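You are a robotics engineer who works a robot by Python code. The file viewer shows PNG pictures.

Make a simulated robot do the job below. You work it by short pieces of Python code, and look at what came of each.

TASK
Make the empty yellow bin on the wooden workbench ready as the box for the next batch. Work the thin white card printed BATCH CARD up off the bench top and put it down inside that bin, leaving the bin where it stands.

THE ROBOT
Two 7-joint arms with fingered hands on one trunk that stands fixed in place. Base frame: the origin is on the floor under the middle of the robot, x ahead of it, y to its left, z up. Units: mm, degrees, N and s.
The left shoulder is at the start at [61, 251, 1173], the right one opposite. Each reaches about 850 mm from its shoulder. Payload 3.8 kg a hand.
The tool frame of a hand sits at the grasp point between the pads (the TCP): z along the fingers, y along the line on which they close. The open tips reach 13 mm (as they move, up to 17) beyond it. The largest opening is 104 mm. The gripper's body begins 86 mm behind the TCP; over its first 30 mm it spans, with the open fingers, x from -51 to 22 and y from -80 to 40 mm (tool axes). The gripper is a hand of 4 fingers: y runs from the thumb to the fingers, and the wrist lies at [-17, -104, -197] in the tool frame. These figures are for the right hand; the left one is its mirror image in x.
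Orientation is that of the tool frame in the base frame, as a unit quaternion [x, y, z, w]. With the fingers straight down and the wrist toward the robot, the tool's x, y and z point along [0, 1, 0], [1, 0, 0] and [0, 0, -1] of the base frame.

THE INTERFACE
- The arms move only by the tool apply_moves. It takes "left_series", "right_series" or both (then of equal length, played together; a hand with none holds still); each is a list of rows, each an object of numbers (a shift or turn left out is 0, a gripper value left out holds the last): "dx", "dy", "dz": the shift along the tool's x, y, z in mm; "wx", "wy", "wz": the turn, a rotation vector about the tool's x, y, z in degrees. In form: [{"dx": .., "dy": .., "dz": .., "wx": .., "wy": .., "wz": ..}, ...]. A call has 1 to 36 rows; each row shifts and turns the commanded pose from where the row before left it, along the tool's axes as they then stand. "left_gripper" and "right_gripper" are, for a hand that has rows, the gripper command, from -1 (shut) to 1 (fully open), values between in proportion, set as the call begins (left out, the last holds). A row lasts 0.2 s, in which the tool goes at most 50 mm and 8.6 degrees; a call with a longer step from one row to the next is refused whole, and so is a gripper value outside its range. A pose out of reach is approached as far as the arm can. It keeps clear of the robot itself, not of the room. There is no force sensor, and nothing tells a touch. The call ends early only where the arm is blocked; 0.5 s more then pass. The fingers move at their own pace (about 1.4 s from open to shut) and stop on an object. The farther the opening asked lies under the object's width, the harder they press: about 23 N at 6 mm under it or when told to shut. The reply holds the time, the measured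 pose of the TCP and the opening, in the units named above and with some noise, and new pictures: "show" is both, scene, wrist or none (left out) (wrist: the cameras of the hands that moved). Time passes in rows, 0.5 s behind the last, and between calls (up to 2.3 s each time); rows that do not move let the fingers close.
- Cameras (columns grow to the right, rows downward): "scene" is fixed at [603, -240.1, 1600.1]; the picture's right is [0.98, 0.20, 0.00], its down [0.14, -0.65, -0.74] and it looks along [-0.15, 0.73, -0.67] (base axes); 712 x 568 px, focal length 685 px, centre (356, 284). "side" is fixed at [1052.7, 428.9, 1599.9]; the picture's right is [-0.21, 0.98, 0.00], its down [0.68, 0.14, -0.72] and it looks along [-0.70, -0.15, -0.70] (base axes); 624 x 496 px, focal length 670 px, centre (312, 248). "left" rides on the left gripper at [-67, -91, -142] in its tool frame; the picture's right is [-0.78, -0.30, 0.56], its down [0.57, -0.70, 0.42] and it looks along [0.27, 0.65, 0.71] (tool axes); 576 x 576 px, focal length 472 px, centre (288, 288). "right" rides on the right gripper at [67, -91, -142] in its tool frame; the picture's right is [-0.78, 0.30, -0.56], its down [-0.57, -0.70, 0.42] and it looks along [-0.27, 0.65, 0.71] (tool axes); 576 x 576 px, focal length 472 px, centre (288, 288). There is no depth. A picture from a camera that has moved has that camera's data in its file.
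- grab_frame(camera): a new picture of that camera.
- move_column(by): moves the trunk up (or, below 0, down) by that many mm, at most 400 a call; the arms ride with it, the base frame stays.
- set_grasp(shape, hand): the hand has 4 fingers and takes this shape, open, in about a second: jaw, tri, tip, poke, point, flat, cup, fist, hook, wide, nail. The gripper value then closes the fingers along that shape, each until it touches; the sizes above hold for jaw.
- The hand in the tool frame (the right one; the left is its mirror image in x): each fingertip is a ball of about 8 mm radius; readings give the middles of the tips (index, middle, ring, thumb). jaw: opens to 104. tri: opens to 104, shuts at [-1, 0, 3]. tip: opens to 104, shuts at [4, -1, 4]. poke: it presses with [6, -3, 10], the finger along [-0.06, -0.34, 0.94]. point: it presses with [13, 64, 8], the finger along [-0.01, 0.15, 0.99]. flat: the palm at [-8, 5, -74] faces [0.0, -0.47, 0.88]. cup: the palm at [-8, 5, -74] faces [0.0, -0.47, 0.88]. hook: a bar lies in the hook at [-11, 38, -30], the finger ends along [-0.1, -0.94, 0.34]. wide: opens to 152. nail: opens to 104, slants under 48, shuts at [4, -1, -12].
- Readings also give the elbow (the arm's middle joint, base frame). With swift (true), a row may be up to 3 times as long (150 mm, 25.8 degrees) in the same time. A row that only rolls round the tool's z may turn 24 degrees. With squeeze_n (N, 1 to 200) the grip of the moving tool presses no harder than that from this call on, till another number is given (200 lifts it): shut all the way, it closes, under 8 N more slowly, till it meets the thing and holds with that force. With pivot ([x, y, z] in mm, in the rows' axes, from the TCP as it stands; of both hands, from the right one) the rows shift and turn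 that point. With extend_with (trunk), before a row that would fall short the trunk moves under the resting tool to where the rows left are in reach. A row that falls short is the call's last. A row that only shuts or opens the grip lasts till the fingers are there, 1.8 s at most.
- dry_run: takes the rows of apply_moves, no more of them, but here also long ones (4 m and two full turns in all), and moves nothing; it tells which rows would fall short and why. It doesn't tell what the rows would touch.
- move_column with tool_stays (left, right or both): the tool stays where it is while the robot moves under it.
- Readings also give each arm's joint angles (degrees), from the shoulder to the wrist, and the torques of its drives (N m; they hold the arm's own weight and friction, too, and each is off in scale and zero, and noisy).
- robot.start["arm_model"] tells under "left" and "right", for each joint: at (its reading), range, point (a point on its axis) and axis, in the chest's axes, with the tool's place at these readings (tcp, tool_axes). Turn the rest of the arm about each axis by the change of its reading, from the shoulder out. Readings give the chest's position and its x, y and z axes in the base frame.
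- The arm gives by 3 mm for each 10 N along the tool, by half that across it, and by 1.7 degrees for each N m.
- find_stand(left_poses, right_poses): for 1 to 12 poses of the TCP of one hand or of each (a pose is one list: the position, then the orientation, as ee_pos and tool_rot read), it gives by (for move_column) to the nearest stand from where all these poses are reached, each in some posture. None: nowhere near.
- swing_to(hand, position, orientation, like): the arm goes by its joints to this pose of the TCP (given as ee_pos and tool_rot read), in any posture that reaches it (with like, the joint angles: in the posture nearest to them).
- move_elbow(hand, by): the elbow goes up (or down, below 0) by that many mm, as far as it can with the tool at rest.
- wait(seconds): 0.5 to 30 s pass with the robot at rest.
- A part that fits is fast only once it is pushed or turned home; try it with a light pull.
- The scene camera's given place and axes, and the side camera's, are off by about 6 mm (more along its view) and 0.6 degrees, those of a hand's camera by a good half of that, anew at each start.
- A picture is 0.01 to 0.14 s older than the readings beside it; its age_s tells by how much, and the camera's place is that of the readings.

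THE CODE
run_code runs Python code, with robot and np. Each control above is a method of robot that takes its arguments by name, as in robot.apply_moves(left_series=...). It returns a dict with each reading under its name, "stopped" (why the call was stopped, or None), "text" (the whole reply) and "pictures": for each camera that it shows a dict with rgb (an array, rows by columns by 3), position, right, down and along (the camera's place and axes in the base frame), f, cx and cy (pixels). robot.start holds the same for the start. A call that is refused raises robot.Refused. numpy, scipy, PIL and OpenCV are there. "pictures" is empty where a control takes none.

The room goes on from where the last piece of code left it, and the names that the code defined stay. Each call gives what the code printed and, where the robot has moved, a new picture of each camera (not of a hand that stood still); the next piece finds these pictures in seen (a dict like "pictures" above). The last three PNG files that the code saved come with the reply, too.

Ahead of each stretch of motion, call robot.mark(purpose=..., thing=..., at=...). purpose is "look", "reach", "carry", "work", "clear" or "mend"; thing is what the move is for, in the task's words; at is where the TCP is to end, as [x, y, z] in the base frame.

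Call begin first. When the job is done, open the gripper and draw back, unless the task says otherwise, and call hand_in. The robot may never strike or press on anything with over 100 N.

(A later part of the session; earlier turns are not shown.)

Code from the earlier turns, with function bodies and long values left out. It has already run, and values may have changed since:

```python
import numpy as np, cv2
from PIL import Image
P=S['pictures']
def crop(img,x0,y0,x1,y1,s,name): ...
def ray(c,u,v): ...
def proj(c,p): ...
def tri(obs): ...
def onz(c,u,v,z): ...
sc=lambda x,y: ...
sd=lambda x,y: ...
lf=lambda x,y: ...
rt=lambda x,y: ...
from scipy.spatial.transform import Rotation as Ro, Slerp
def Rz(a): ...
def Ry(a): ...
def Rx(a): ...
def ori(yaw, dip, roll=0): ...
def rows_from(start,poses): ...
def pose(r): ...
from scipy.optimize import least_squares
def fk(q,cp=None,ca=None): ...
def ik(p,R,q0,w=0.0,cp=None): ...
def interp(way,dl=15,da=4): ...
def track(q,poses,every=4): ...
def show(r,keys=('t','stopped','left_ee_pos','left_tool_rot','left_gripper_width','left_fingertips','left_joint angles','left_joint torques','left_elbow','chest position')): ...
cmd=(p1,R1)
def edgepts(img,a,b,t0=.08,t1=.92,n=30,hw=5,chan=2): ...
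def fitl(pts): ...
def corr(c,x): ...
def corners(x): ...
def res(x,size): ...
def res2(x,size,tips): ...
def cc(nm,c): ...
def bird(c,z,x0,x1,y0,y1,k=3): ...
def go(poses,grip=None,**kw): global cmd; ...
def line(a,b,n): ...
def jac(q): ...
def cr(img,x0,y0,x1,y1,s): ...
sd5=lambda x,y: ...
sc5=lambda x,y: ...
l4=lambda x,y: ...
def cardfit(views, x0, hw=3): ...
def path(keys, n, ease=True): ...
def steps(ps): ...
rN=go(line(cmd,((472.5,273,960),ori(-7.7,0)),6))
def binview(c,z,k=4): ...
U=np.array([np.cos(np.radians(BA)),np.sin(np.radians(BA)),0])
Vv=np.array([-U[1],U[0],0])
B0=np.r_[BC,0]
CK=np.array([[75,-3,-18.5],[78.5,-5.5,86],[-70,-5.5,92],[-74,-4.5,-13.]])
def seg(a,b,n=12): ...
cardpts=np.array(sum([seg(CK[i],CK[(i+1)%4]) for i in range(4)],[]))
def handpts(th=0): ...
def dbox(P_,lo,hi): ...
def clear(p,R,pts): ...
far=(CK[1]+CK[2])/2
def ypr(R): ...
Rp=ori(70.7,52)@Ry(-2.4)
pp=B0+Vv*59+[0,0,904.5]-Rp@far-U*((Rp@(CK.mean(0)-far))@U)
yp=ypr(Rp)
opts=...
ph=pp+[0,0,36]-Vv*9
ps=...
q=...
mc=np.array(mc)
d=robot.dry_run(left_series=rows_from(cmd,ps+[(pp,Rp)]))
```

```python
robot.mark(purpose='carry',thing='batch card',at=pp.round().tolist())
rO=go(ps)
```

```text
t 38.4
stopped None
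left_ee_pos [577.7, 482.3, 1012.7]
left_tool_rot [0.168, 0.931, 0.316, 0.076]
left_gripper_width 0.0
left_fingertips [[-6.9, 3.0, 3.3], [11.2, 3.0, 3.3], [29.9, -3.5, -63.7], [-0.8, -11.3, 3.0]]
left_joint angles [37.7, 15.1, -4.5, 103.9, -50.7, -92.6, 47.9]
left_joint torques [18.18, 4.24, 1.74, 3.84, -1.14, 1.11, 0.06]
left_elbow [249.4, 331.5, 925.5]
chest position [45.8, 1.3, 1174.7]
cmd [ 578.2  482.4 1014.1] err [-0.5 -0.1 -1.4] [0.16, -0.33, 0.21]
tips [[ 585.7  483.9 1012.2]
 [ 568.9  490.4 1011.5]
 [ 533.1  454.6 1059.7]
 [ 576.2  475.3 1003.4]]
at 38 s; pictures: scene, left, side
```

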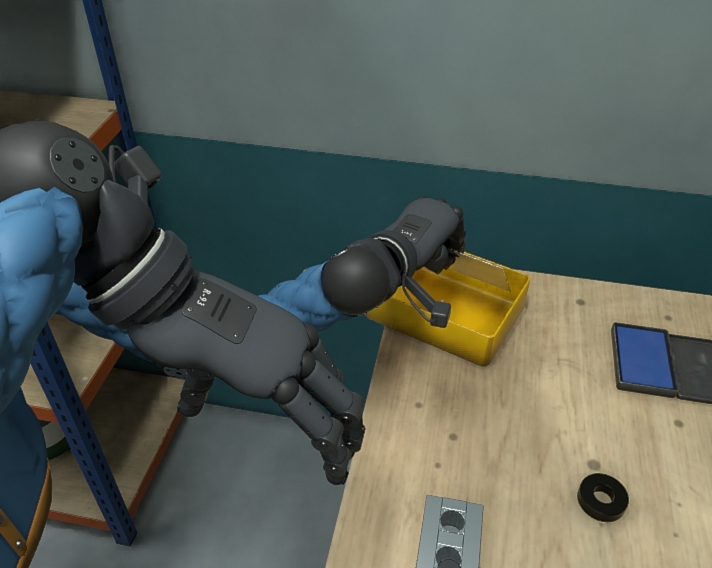

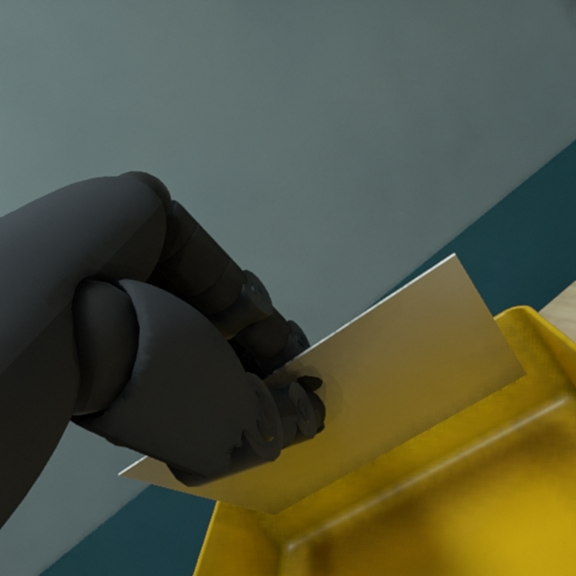

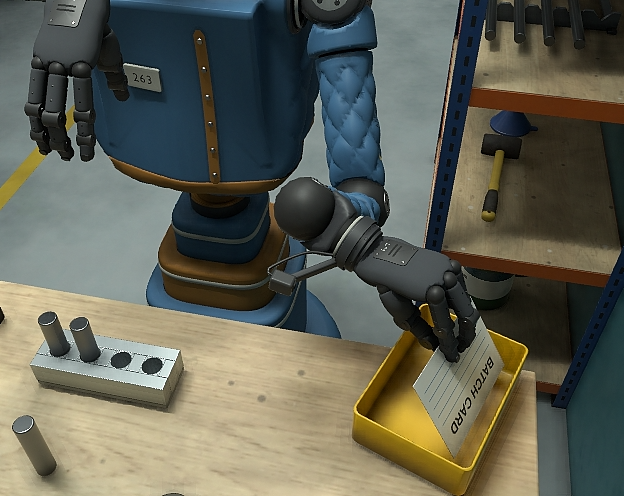

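```python
V9=dict(seen)
sdv=cc('side',V9['side']);scv=cc('scene',V9['scene']);lv=cc('left',V9['left'])
p,R=pose(rO)
for k,c in zip(('NL','FL','FR','NR'),CK):
    w=p+R@c;print(k,[proj(x,w) for x in (sdv,scv,lv)])
tob=lambda w:np.r_[(w-B0)@U,(w-B0)@Vv,w[2]]
for k,o in dict(FR=[(sdv,(454,459)),(scv,(511,291)),(lv,(525,374))],NR=[(sdv,(413,387)),(scv,(504,268)),(lv,(455,253))],FL=[(sdv,(504,363)),(lv,(272,514))]).items():
    w,e=tri(o);print(k,tob(w),R.T@(w-p),e)
Image.fromarray(np.hstack([cr(V9['side']['rgb'],340,260,545,496,4),cr(V9['scene']['rgb'],380,190,557,379,5)[:944]])).save('c1.png')
```

```text
NL [array([467.8, 295.6]), array([397.1, 232.1]), array([112.8, 482.8])]
FL [array([504.4, 363.1]), array([416. , 255.4]), array([268.8, 514.1])]
FR [array([455.6, 458.7]), array([510.4, 290.5]), array([521.1, 374.2])]
NR [array([410.2, 386.9]), array([500.5, 270.7]), array([457.9, 265. ])]
FR [ 76.   47.7 939.5] [-71.3  -6.3  91.1] [array([ 0.1, -0. ]), array([0. , 0.2]), array([-0.6, -0.4])]
NR [  75.4  -11.4 1025.9] [-75.7   0.  -13.3] [array([-0.3,  0.8]), array([-0.8, -0.2]), array([-0.1, -1.7])]
FL [-72.9  49.8 938.6] [77.5 -5.8 86. ] [array([-0.2,  0.6]), array([-1.6, -0.1])]
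at 38 s; pictures: c1.png
```

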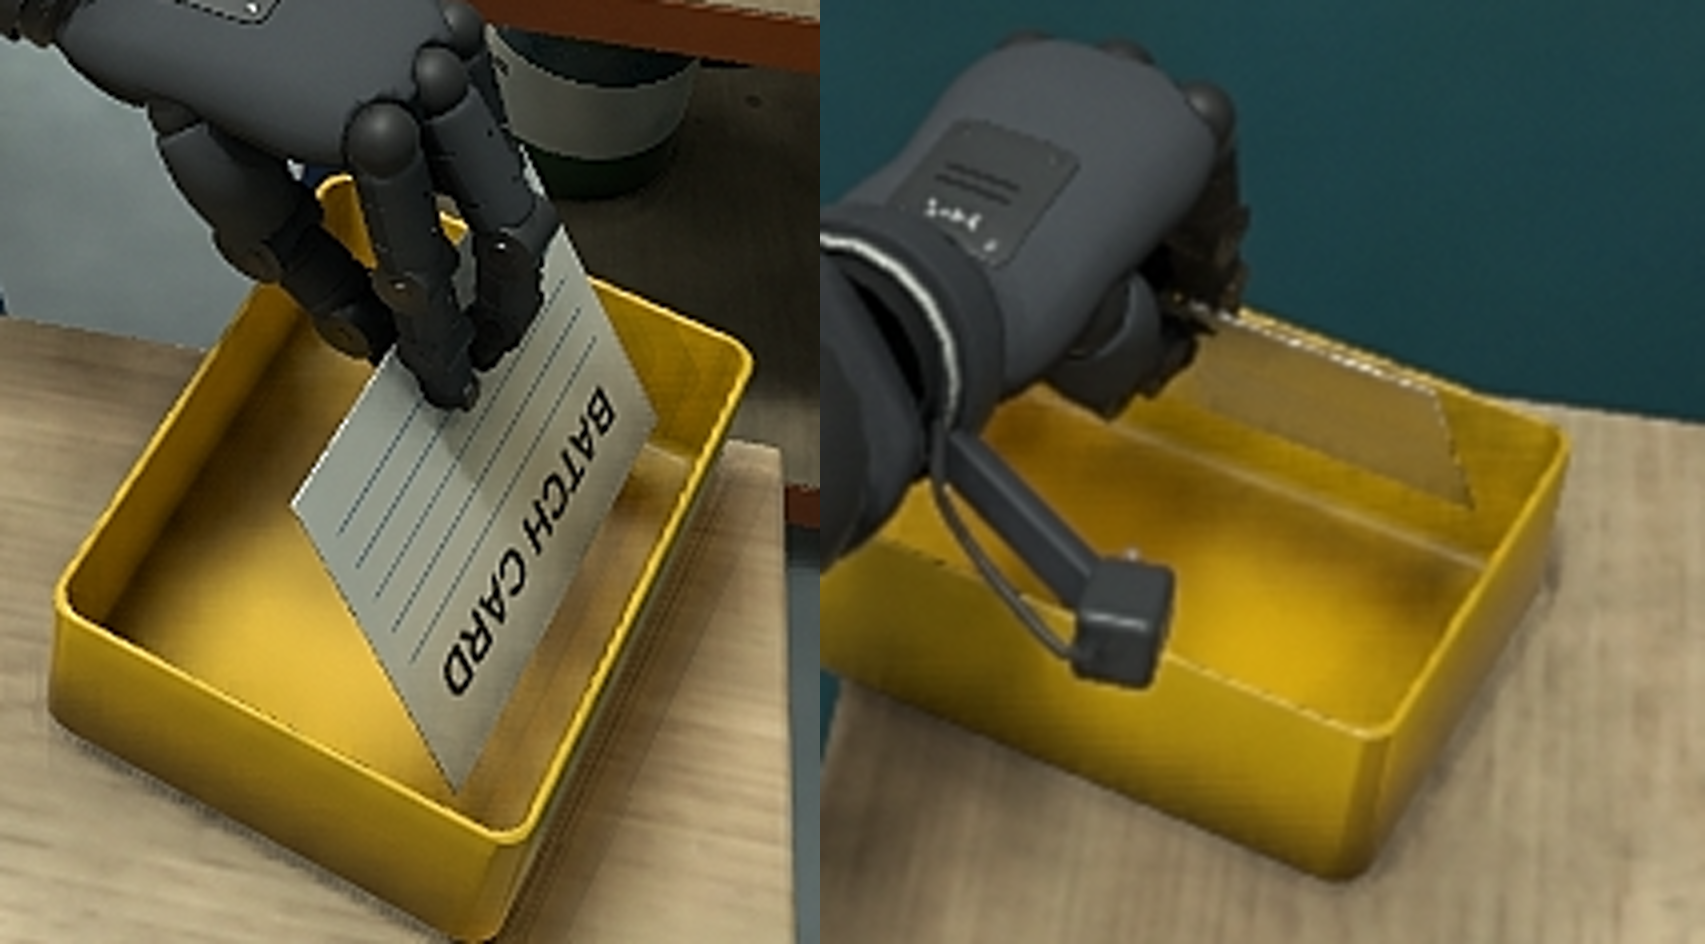

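```python
pz=pp+[0,0,1.5]-U*1.0
robot.mark(purpose='carry',thing='batch card',at=pz.round().tolist())
rP=go(line(cmd,(pz,Rp),6))
```

```text
t 40.0
stopped None
left_ee_pos [580.8, 490.4, 978.7]
left_tool_rot [0.167, 0.93, 0.318, 0.074]
left_gripper_width 0.0
left_fingertips [[-6.9, 3.0, 3.3], [11.2, 3.0, 3.3], [29.9, -3.5, -63.7], [-0.8, -11.3, 3.0]]
left_joint angles [34.5, 16.0, -4.5, 101.1, -50.2, -89.5, 53.1]
left_joint torques [17.04, 5.19, 2.27, 4.33, -0.95, 0.68, -0.06]
left_elbow [232.2, 336.7, 913.4]
chest position [45.9, 1.4, 1174.3]
cmd [580.3 491.3 979.6] err [ 0.5 -0.9 -0.9] [-0.06, -0.06, 0.22]
tips [[ 588.8  492.   978.2]
 [ 571.9  498.5  977.6]
 [ 536.4  462.4 1025.7]
 [ 579.3  483.4  969.4]]
at 40 s; pictures: scene, left, side
```

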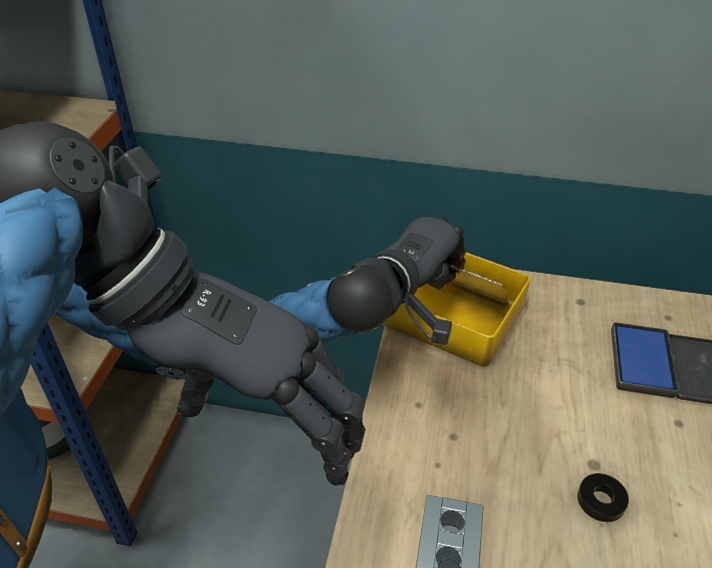

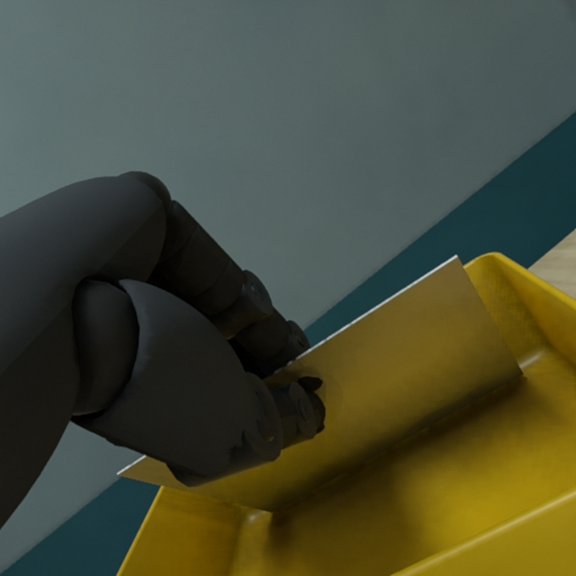

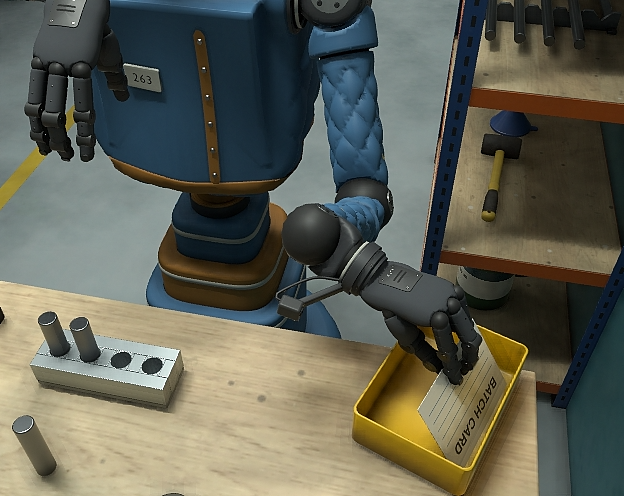

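```python
robot.mark(purpose='clear',thing='batch card',at=(pz-Vv*90+[0,0,110]).round().tolist())
rQ=go([cmd],grip=-0.2)
```

```text
t 41.6
stopped None
left_ee_pos [580.8, 490.1, 978.8]
left_tool_rot [0.168, 0.931, 0.316, 0.076]
left_gripper_width 40.6
left_fingertips [[-8.7, 29.8, 3.4], [10.8, 28.4, 4.1], [30.3, -6.5, -55.4], [0.0, -30.5, 2.3]]
left_joint angles [34.5, 16.0, -4.4, 101.2, -50.1, -89.5, 53.0]
left_joint torques [16.97, 5.38, 2.25, 4.27, -1.13, 0.91, 0.01]
left_elbow [232.2, 336.7, 913.4]
chest position [45.9, 1.3, 1174.4]
cmd [580.3 491.3 979.6] err [ 0.5 -1.2 -0.8] [0.16, -0.33, 0.21]
tips [[ 597.6  511.   994.7]
 [ 579.3  517.4  992.6]
 [ 537.1  465.  1017.4]
 [ 573.3  468.7  958.3]]
at 42 s; pictures: scene, left, side
```

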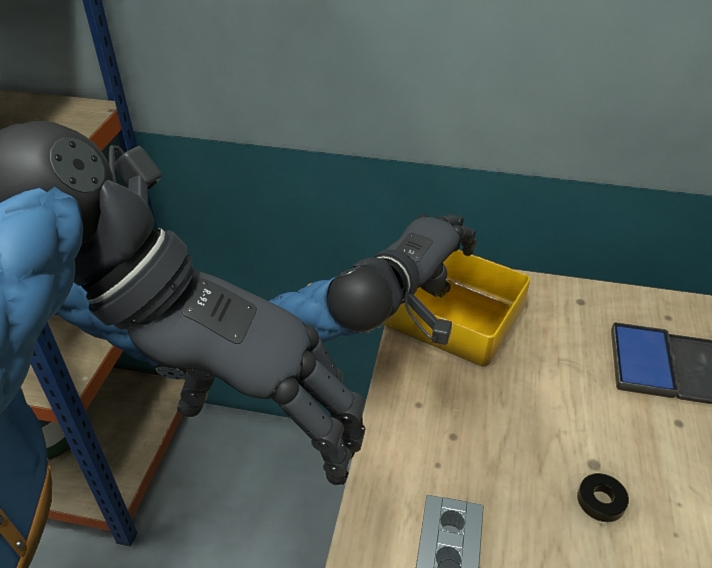

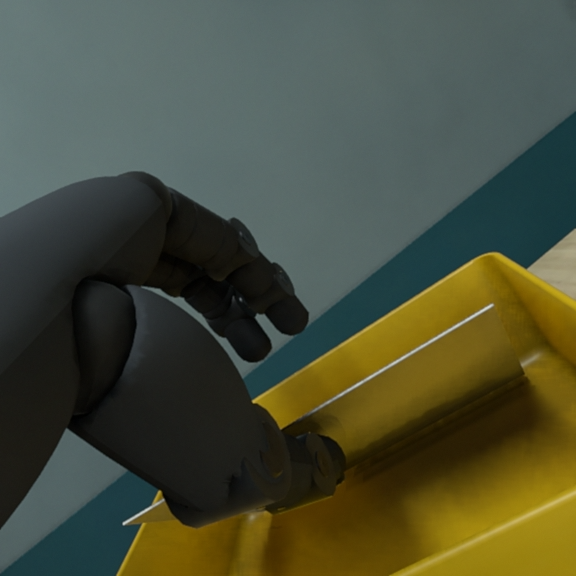

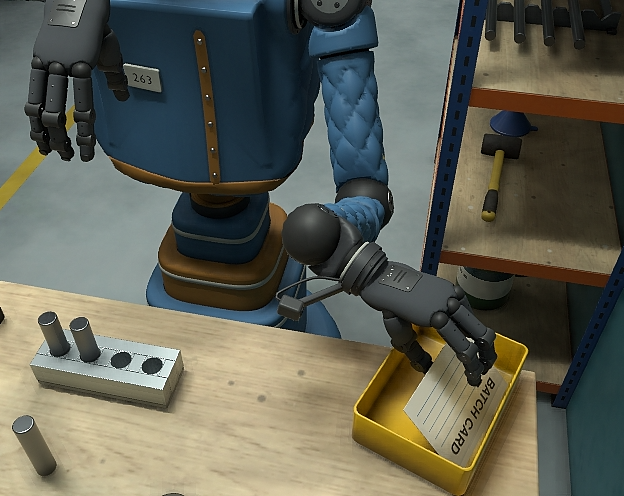

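```python
th=np.array([0,-30.5,2.3]);t0=cmd[0]+cmd[1]@th;print(tob(t0))
def thp(dv,dz,dip):
    R=ori(70.7,dip)@Ry(-2.4);return (t0+Vv*dv+[0,0,dz]-R@th,R)
ps=[thp(-3,.5,53.5),thp(-9,2,56.5),thp(-16,5,59.5),thp(-22,10,62),thp(-27,17,63),thp(-30,23,63)]
print(steps(ps),[clear(p,R,handpts(19))[1] for p,R in ps])
d=robot.dry_run(left_series=rows_from(cmd,ps));print(d['text'])
if 'every row is in reach' in d['text'] and min(clear(p,R,handpts(19))[1] for p,R in ps)>=9:
    robot.mark(purpose='clear',thing='batch card',at=ps[-1][0].round().tolist())
    rR=go(ps)
```

```text
[ -0.1 -14.1 959. ]
(np.float64(8.06970269521244), np.float64(3.0000000000000053)) [np.float64(12.0), np.float64(13.0), np.float64(13.0), np.float64(15.0), np.float64(18.0), np.float64(22.0)]
every row is in reach
left fingertips at the last pose, as now bent (base frame): [[589.0, 489.0, 1008.0], [570.0, 495.0, 1006.0], [531.0, 448.0, 1042.0], [563.0, 442.0, 981.0]]
t 43.1
stopped None
left_ee_pos [572.2, 465.0, 996.6]
left_tool_rot [0.169, 0.957, 0.227, 0.059]
left_gripper_width 41.3
left_fingertips [[-8.7, 29.8, 3.4], [10.8, 28.4, 4.1], [29.8, -7.2, -53.7], [0.0, -30.5, 2.3]]
left_joint angles [40.1, 12.3, -1.5, 104.0, -45.3, -99.2, 44.2]
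left_joint torques [18.1, 4.13, 1.26, 3.99, -1.04, 0.9, -0.05]
left_elbow [257.9, 319.0, 926.9]
chest position [46.0, 1.1, 1174.4]
cmd [571.5 466.3 997.9] err [ 0.7 -1.3 -1.3] [-0.04, -0.01, 0.15]
tips [[ 589.8  488.4 1007.4]
 [ 571.3  494.3 1005.5]
 [ 532.   447.1 1040. ]
 [ 563.6  440.3  980.7]]
at 43 s; pictures: scene, left, side
```

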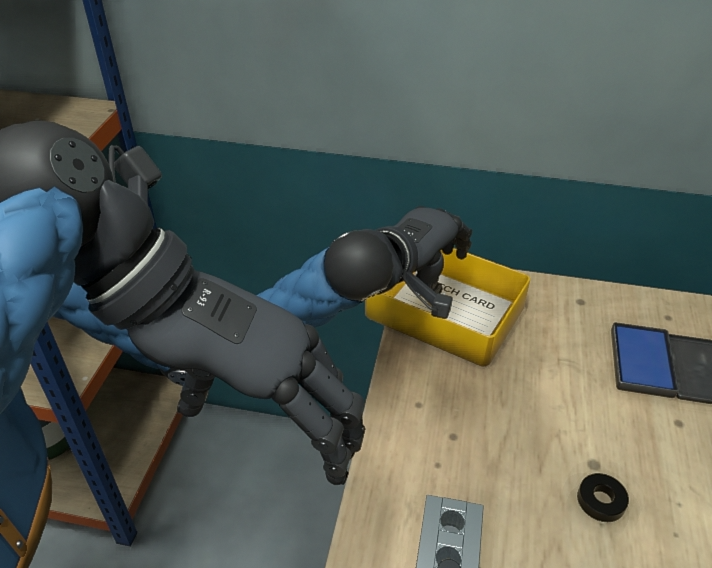

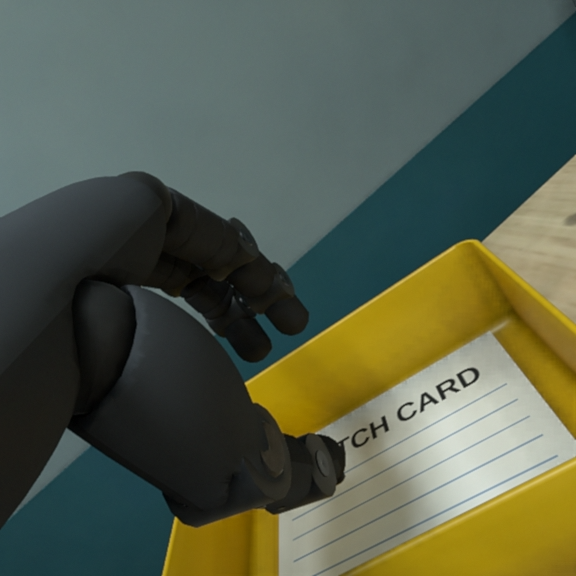

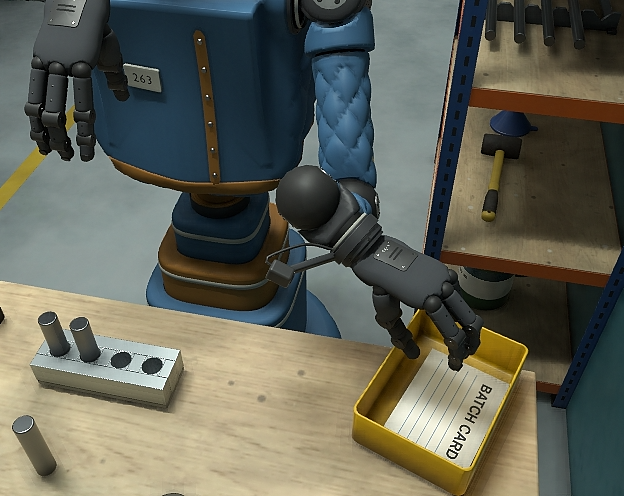

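```python
y0=ypr(cmd[1])
ps=path([(0,*cmd[0],*y0),(40,570,460,1050,y0[0]-3,60,-2),(100,545,415,1110,45,56,0)],8,ease=False)
print(steps(ps),[clear(p,R,handpts(19+min(30,8*(i+2))))[1] for i,(p,R) in enumerate(ps)])
d=robot.dry_run(left_series=rows_from(cmd,ps));print(d['text'])
if 'every row is in reach' in d['text']:
    robot.mark(purpose='clear',thing='batch card',at=[545,415,1110])
    rS=go(ps,grip=1)
```

```text
(np.float64(18.71201473650193), np.float64(5.2601069853663)) [np.float64(26.0), np.float64(38.0), np.float64(50.0), np.float64(64.0), np.float64(78.0), np.float64(92.0), np.float64(106.0), np.float64(119.0)]
every row is in reach
left fingertips at the last pose, as now bent (base frame): [[570.0, 427.0, 1123.0], [555.0, 441.0, 1122.0], [499.0, 411.0, 1151.0], [529.0, 398.0, 1090.0]]
t 45.3
stopped None
left_ee_pos [545.2, 416.9, 1109.1]
left_tool_rot [0.367, 0.884, 0.269, 0.11]
left_gripper_width 102.8
left_fingertips [[-11.9, 57.6, 2.9], [11.7, 58.8, 4.8], [29.8, -7.2, -53.7], [0.3, -60.7, 1.2]]
left_joint angles [43.9, 16.0, -2.0, 126.2, -29.0, -103.5, 20.6]
left_joint torques [17.03, 3.73, 1.81, 2.17, -0.61, 1.22, 0.07]
left_elbow [272.1, 338.0, 947.5]
chest position [45.9, 1.3, 1174.6]
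cmd [ 545.  415. 1110.] err [ 0.2  1.9 -0.9] [0.22, 0.12, 0.13]
tips [[ 588.7  443.4 1138.7]
 [ 573.5  461.5 1137.8]
 [ 498.9  412.6 1149.8]
 [ 509.7  382.  1074.4]]
at 45 s; pictures: scene, left, side
```

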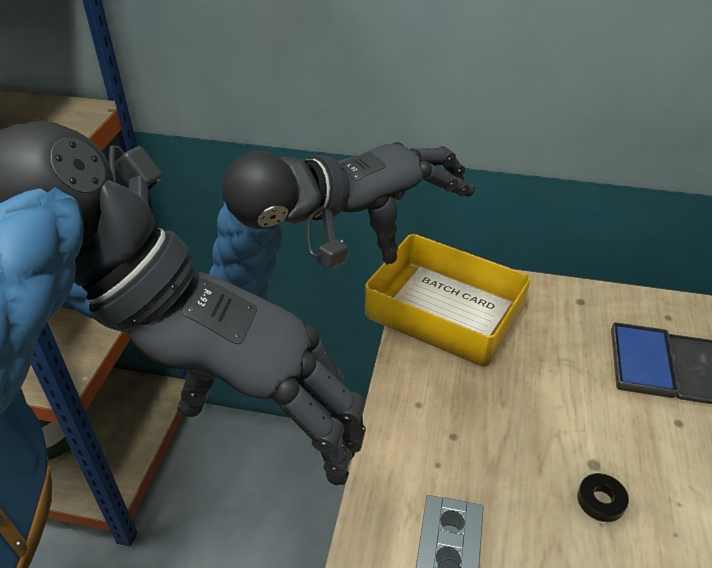

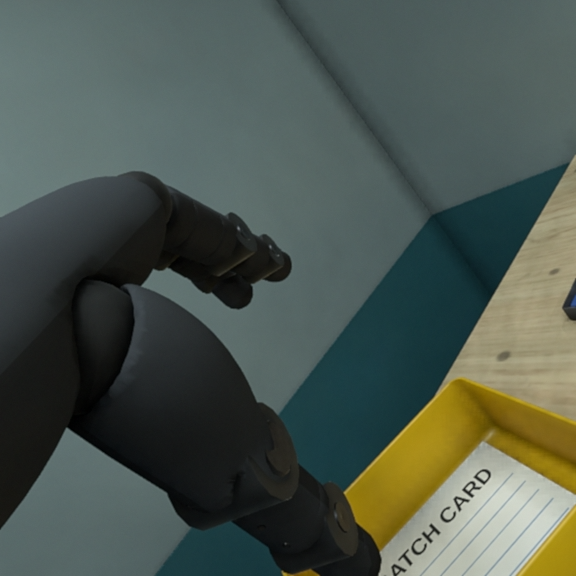

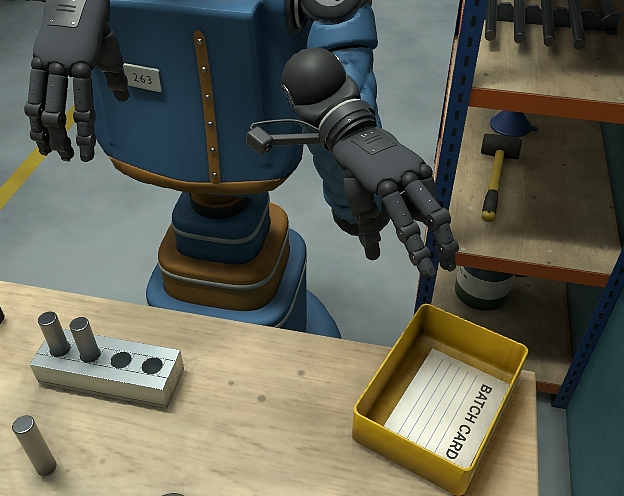

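```python
VE=dict(seen);sdv=cc('side',VE['side']);scv=cc('scene',VE['scene']);lv=cc('left',VE['left'])
print(tob(tri([(sdv,(507,383)),(scv,(419,267))])[0]),tob(tri([(scv,(511,302)),(lv,(484,442))])[0]),tob(onz(sdv,433,348,906)))
a=cr(P['side']['rgb'],340,290,545,496,4);b=cr(VE['side']['rgb'],340,290,545,496,4)
Image.fromarray(np.hstack([b,cv2.addWeighted(a,.5,b,.5,0)])).save('c1.png')
```

```text
[-72.1  60.8 908.4] [ 75.3  62.  905.1] [-75.2 -39.7 906. ]
at 45 s; pictures: c1.png
```

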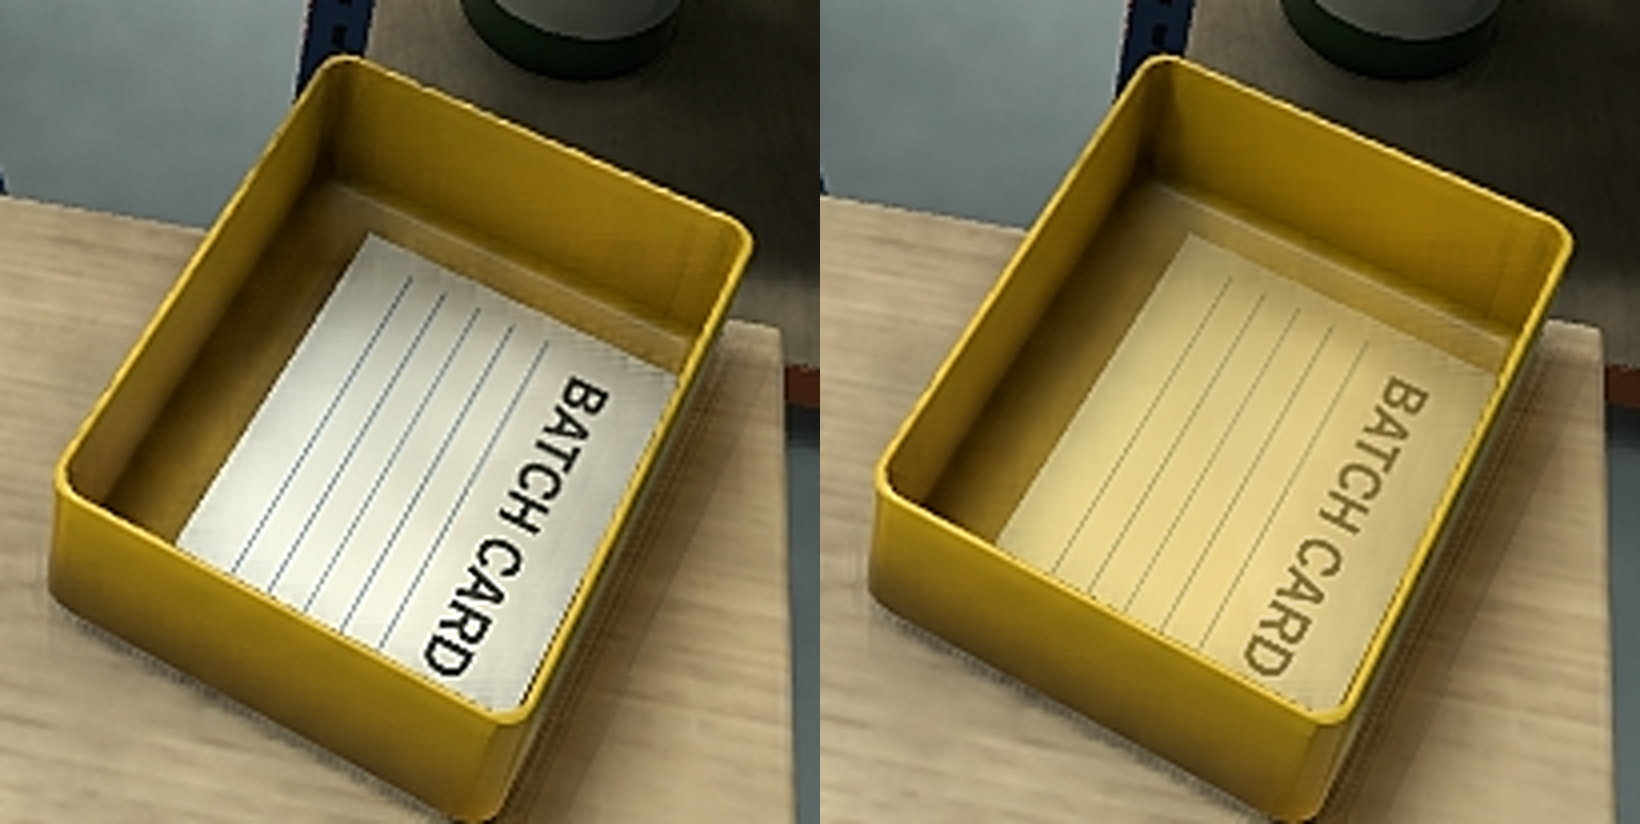

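Request:
hand_in()

```text
Handed in.
```

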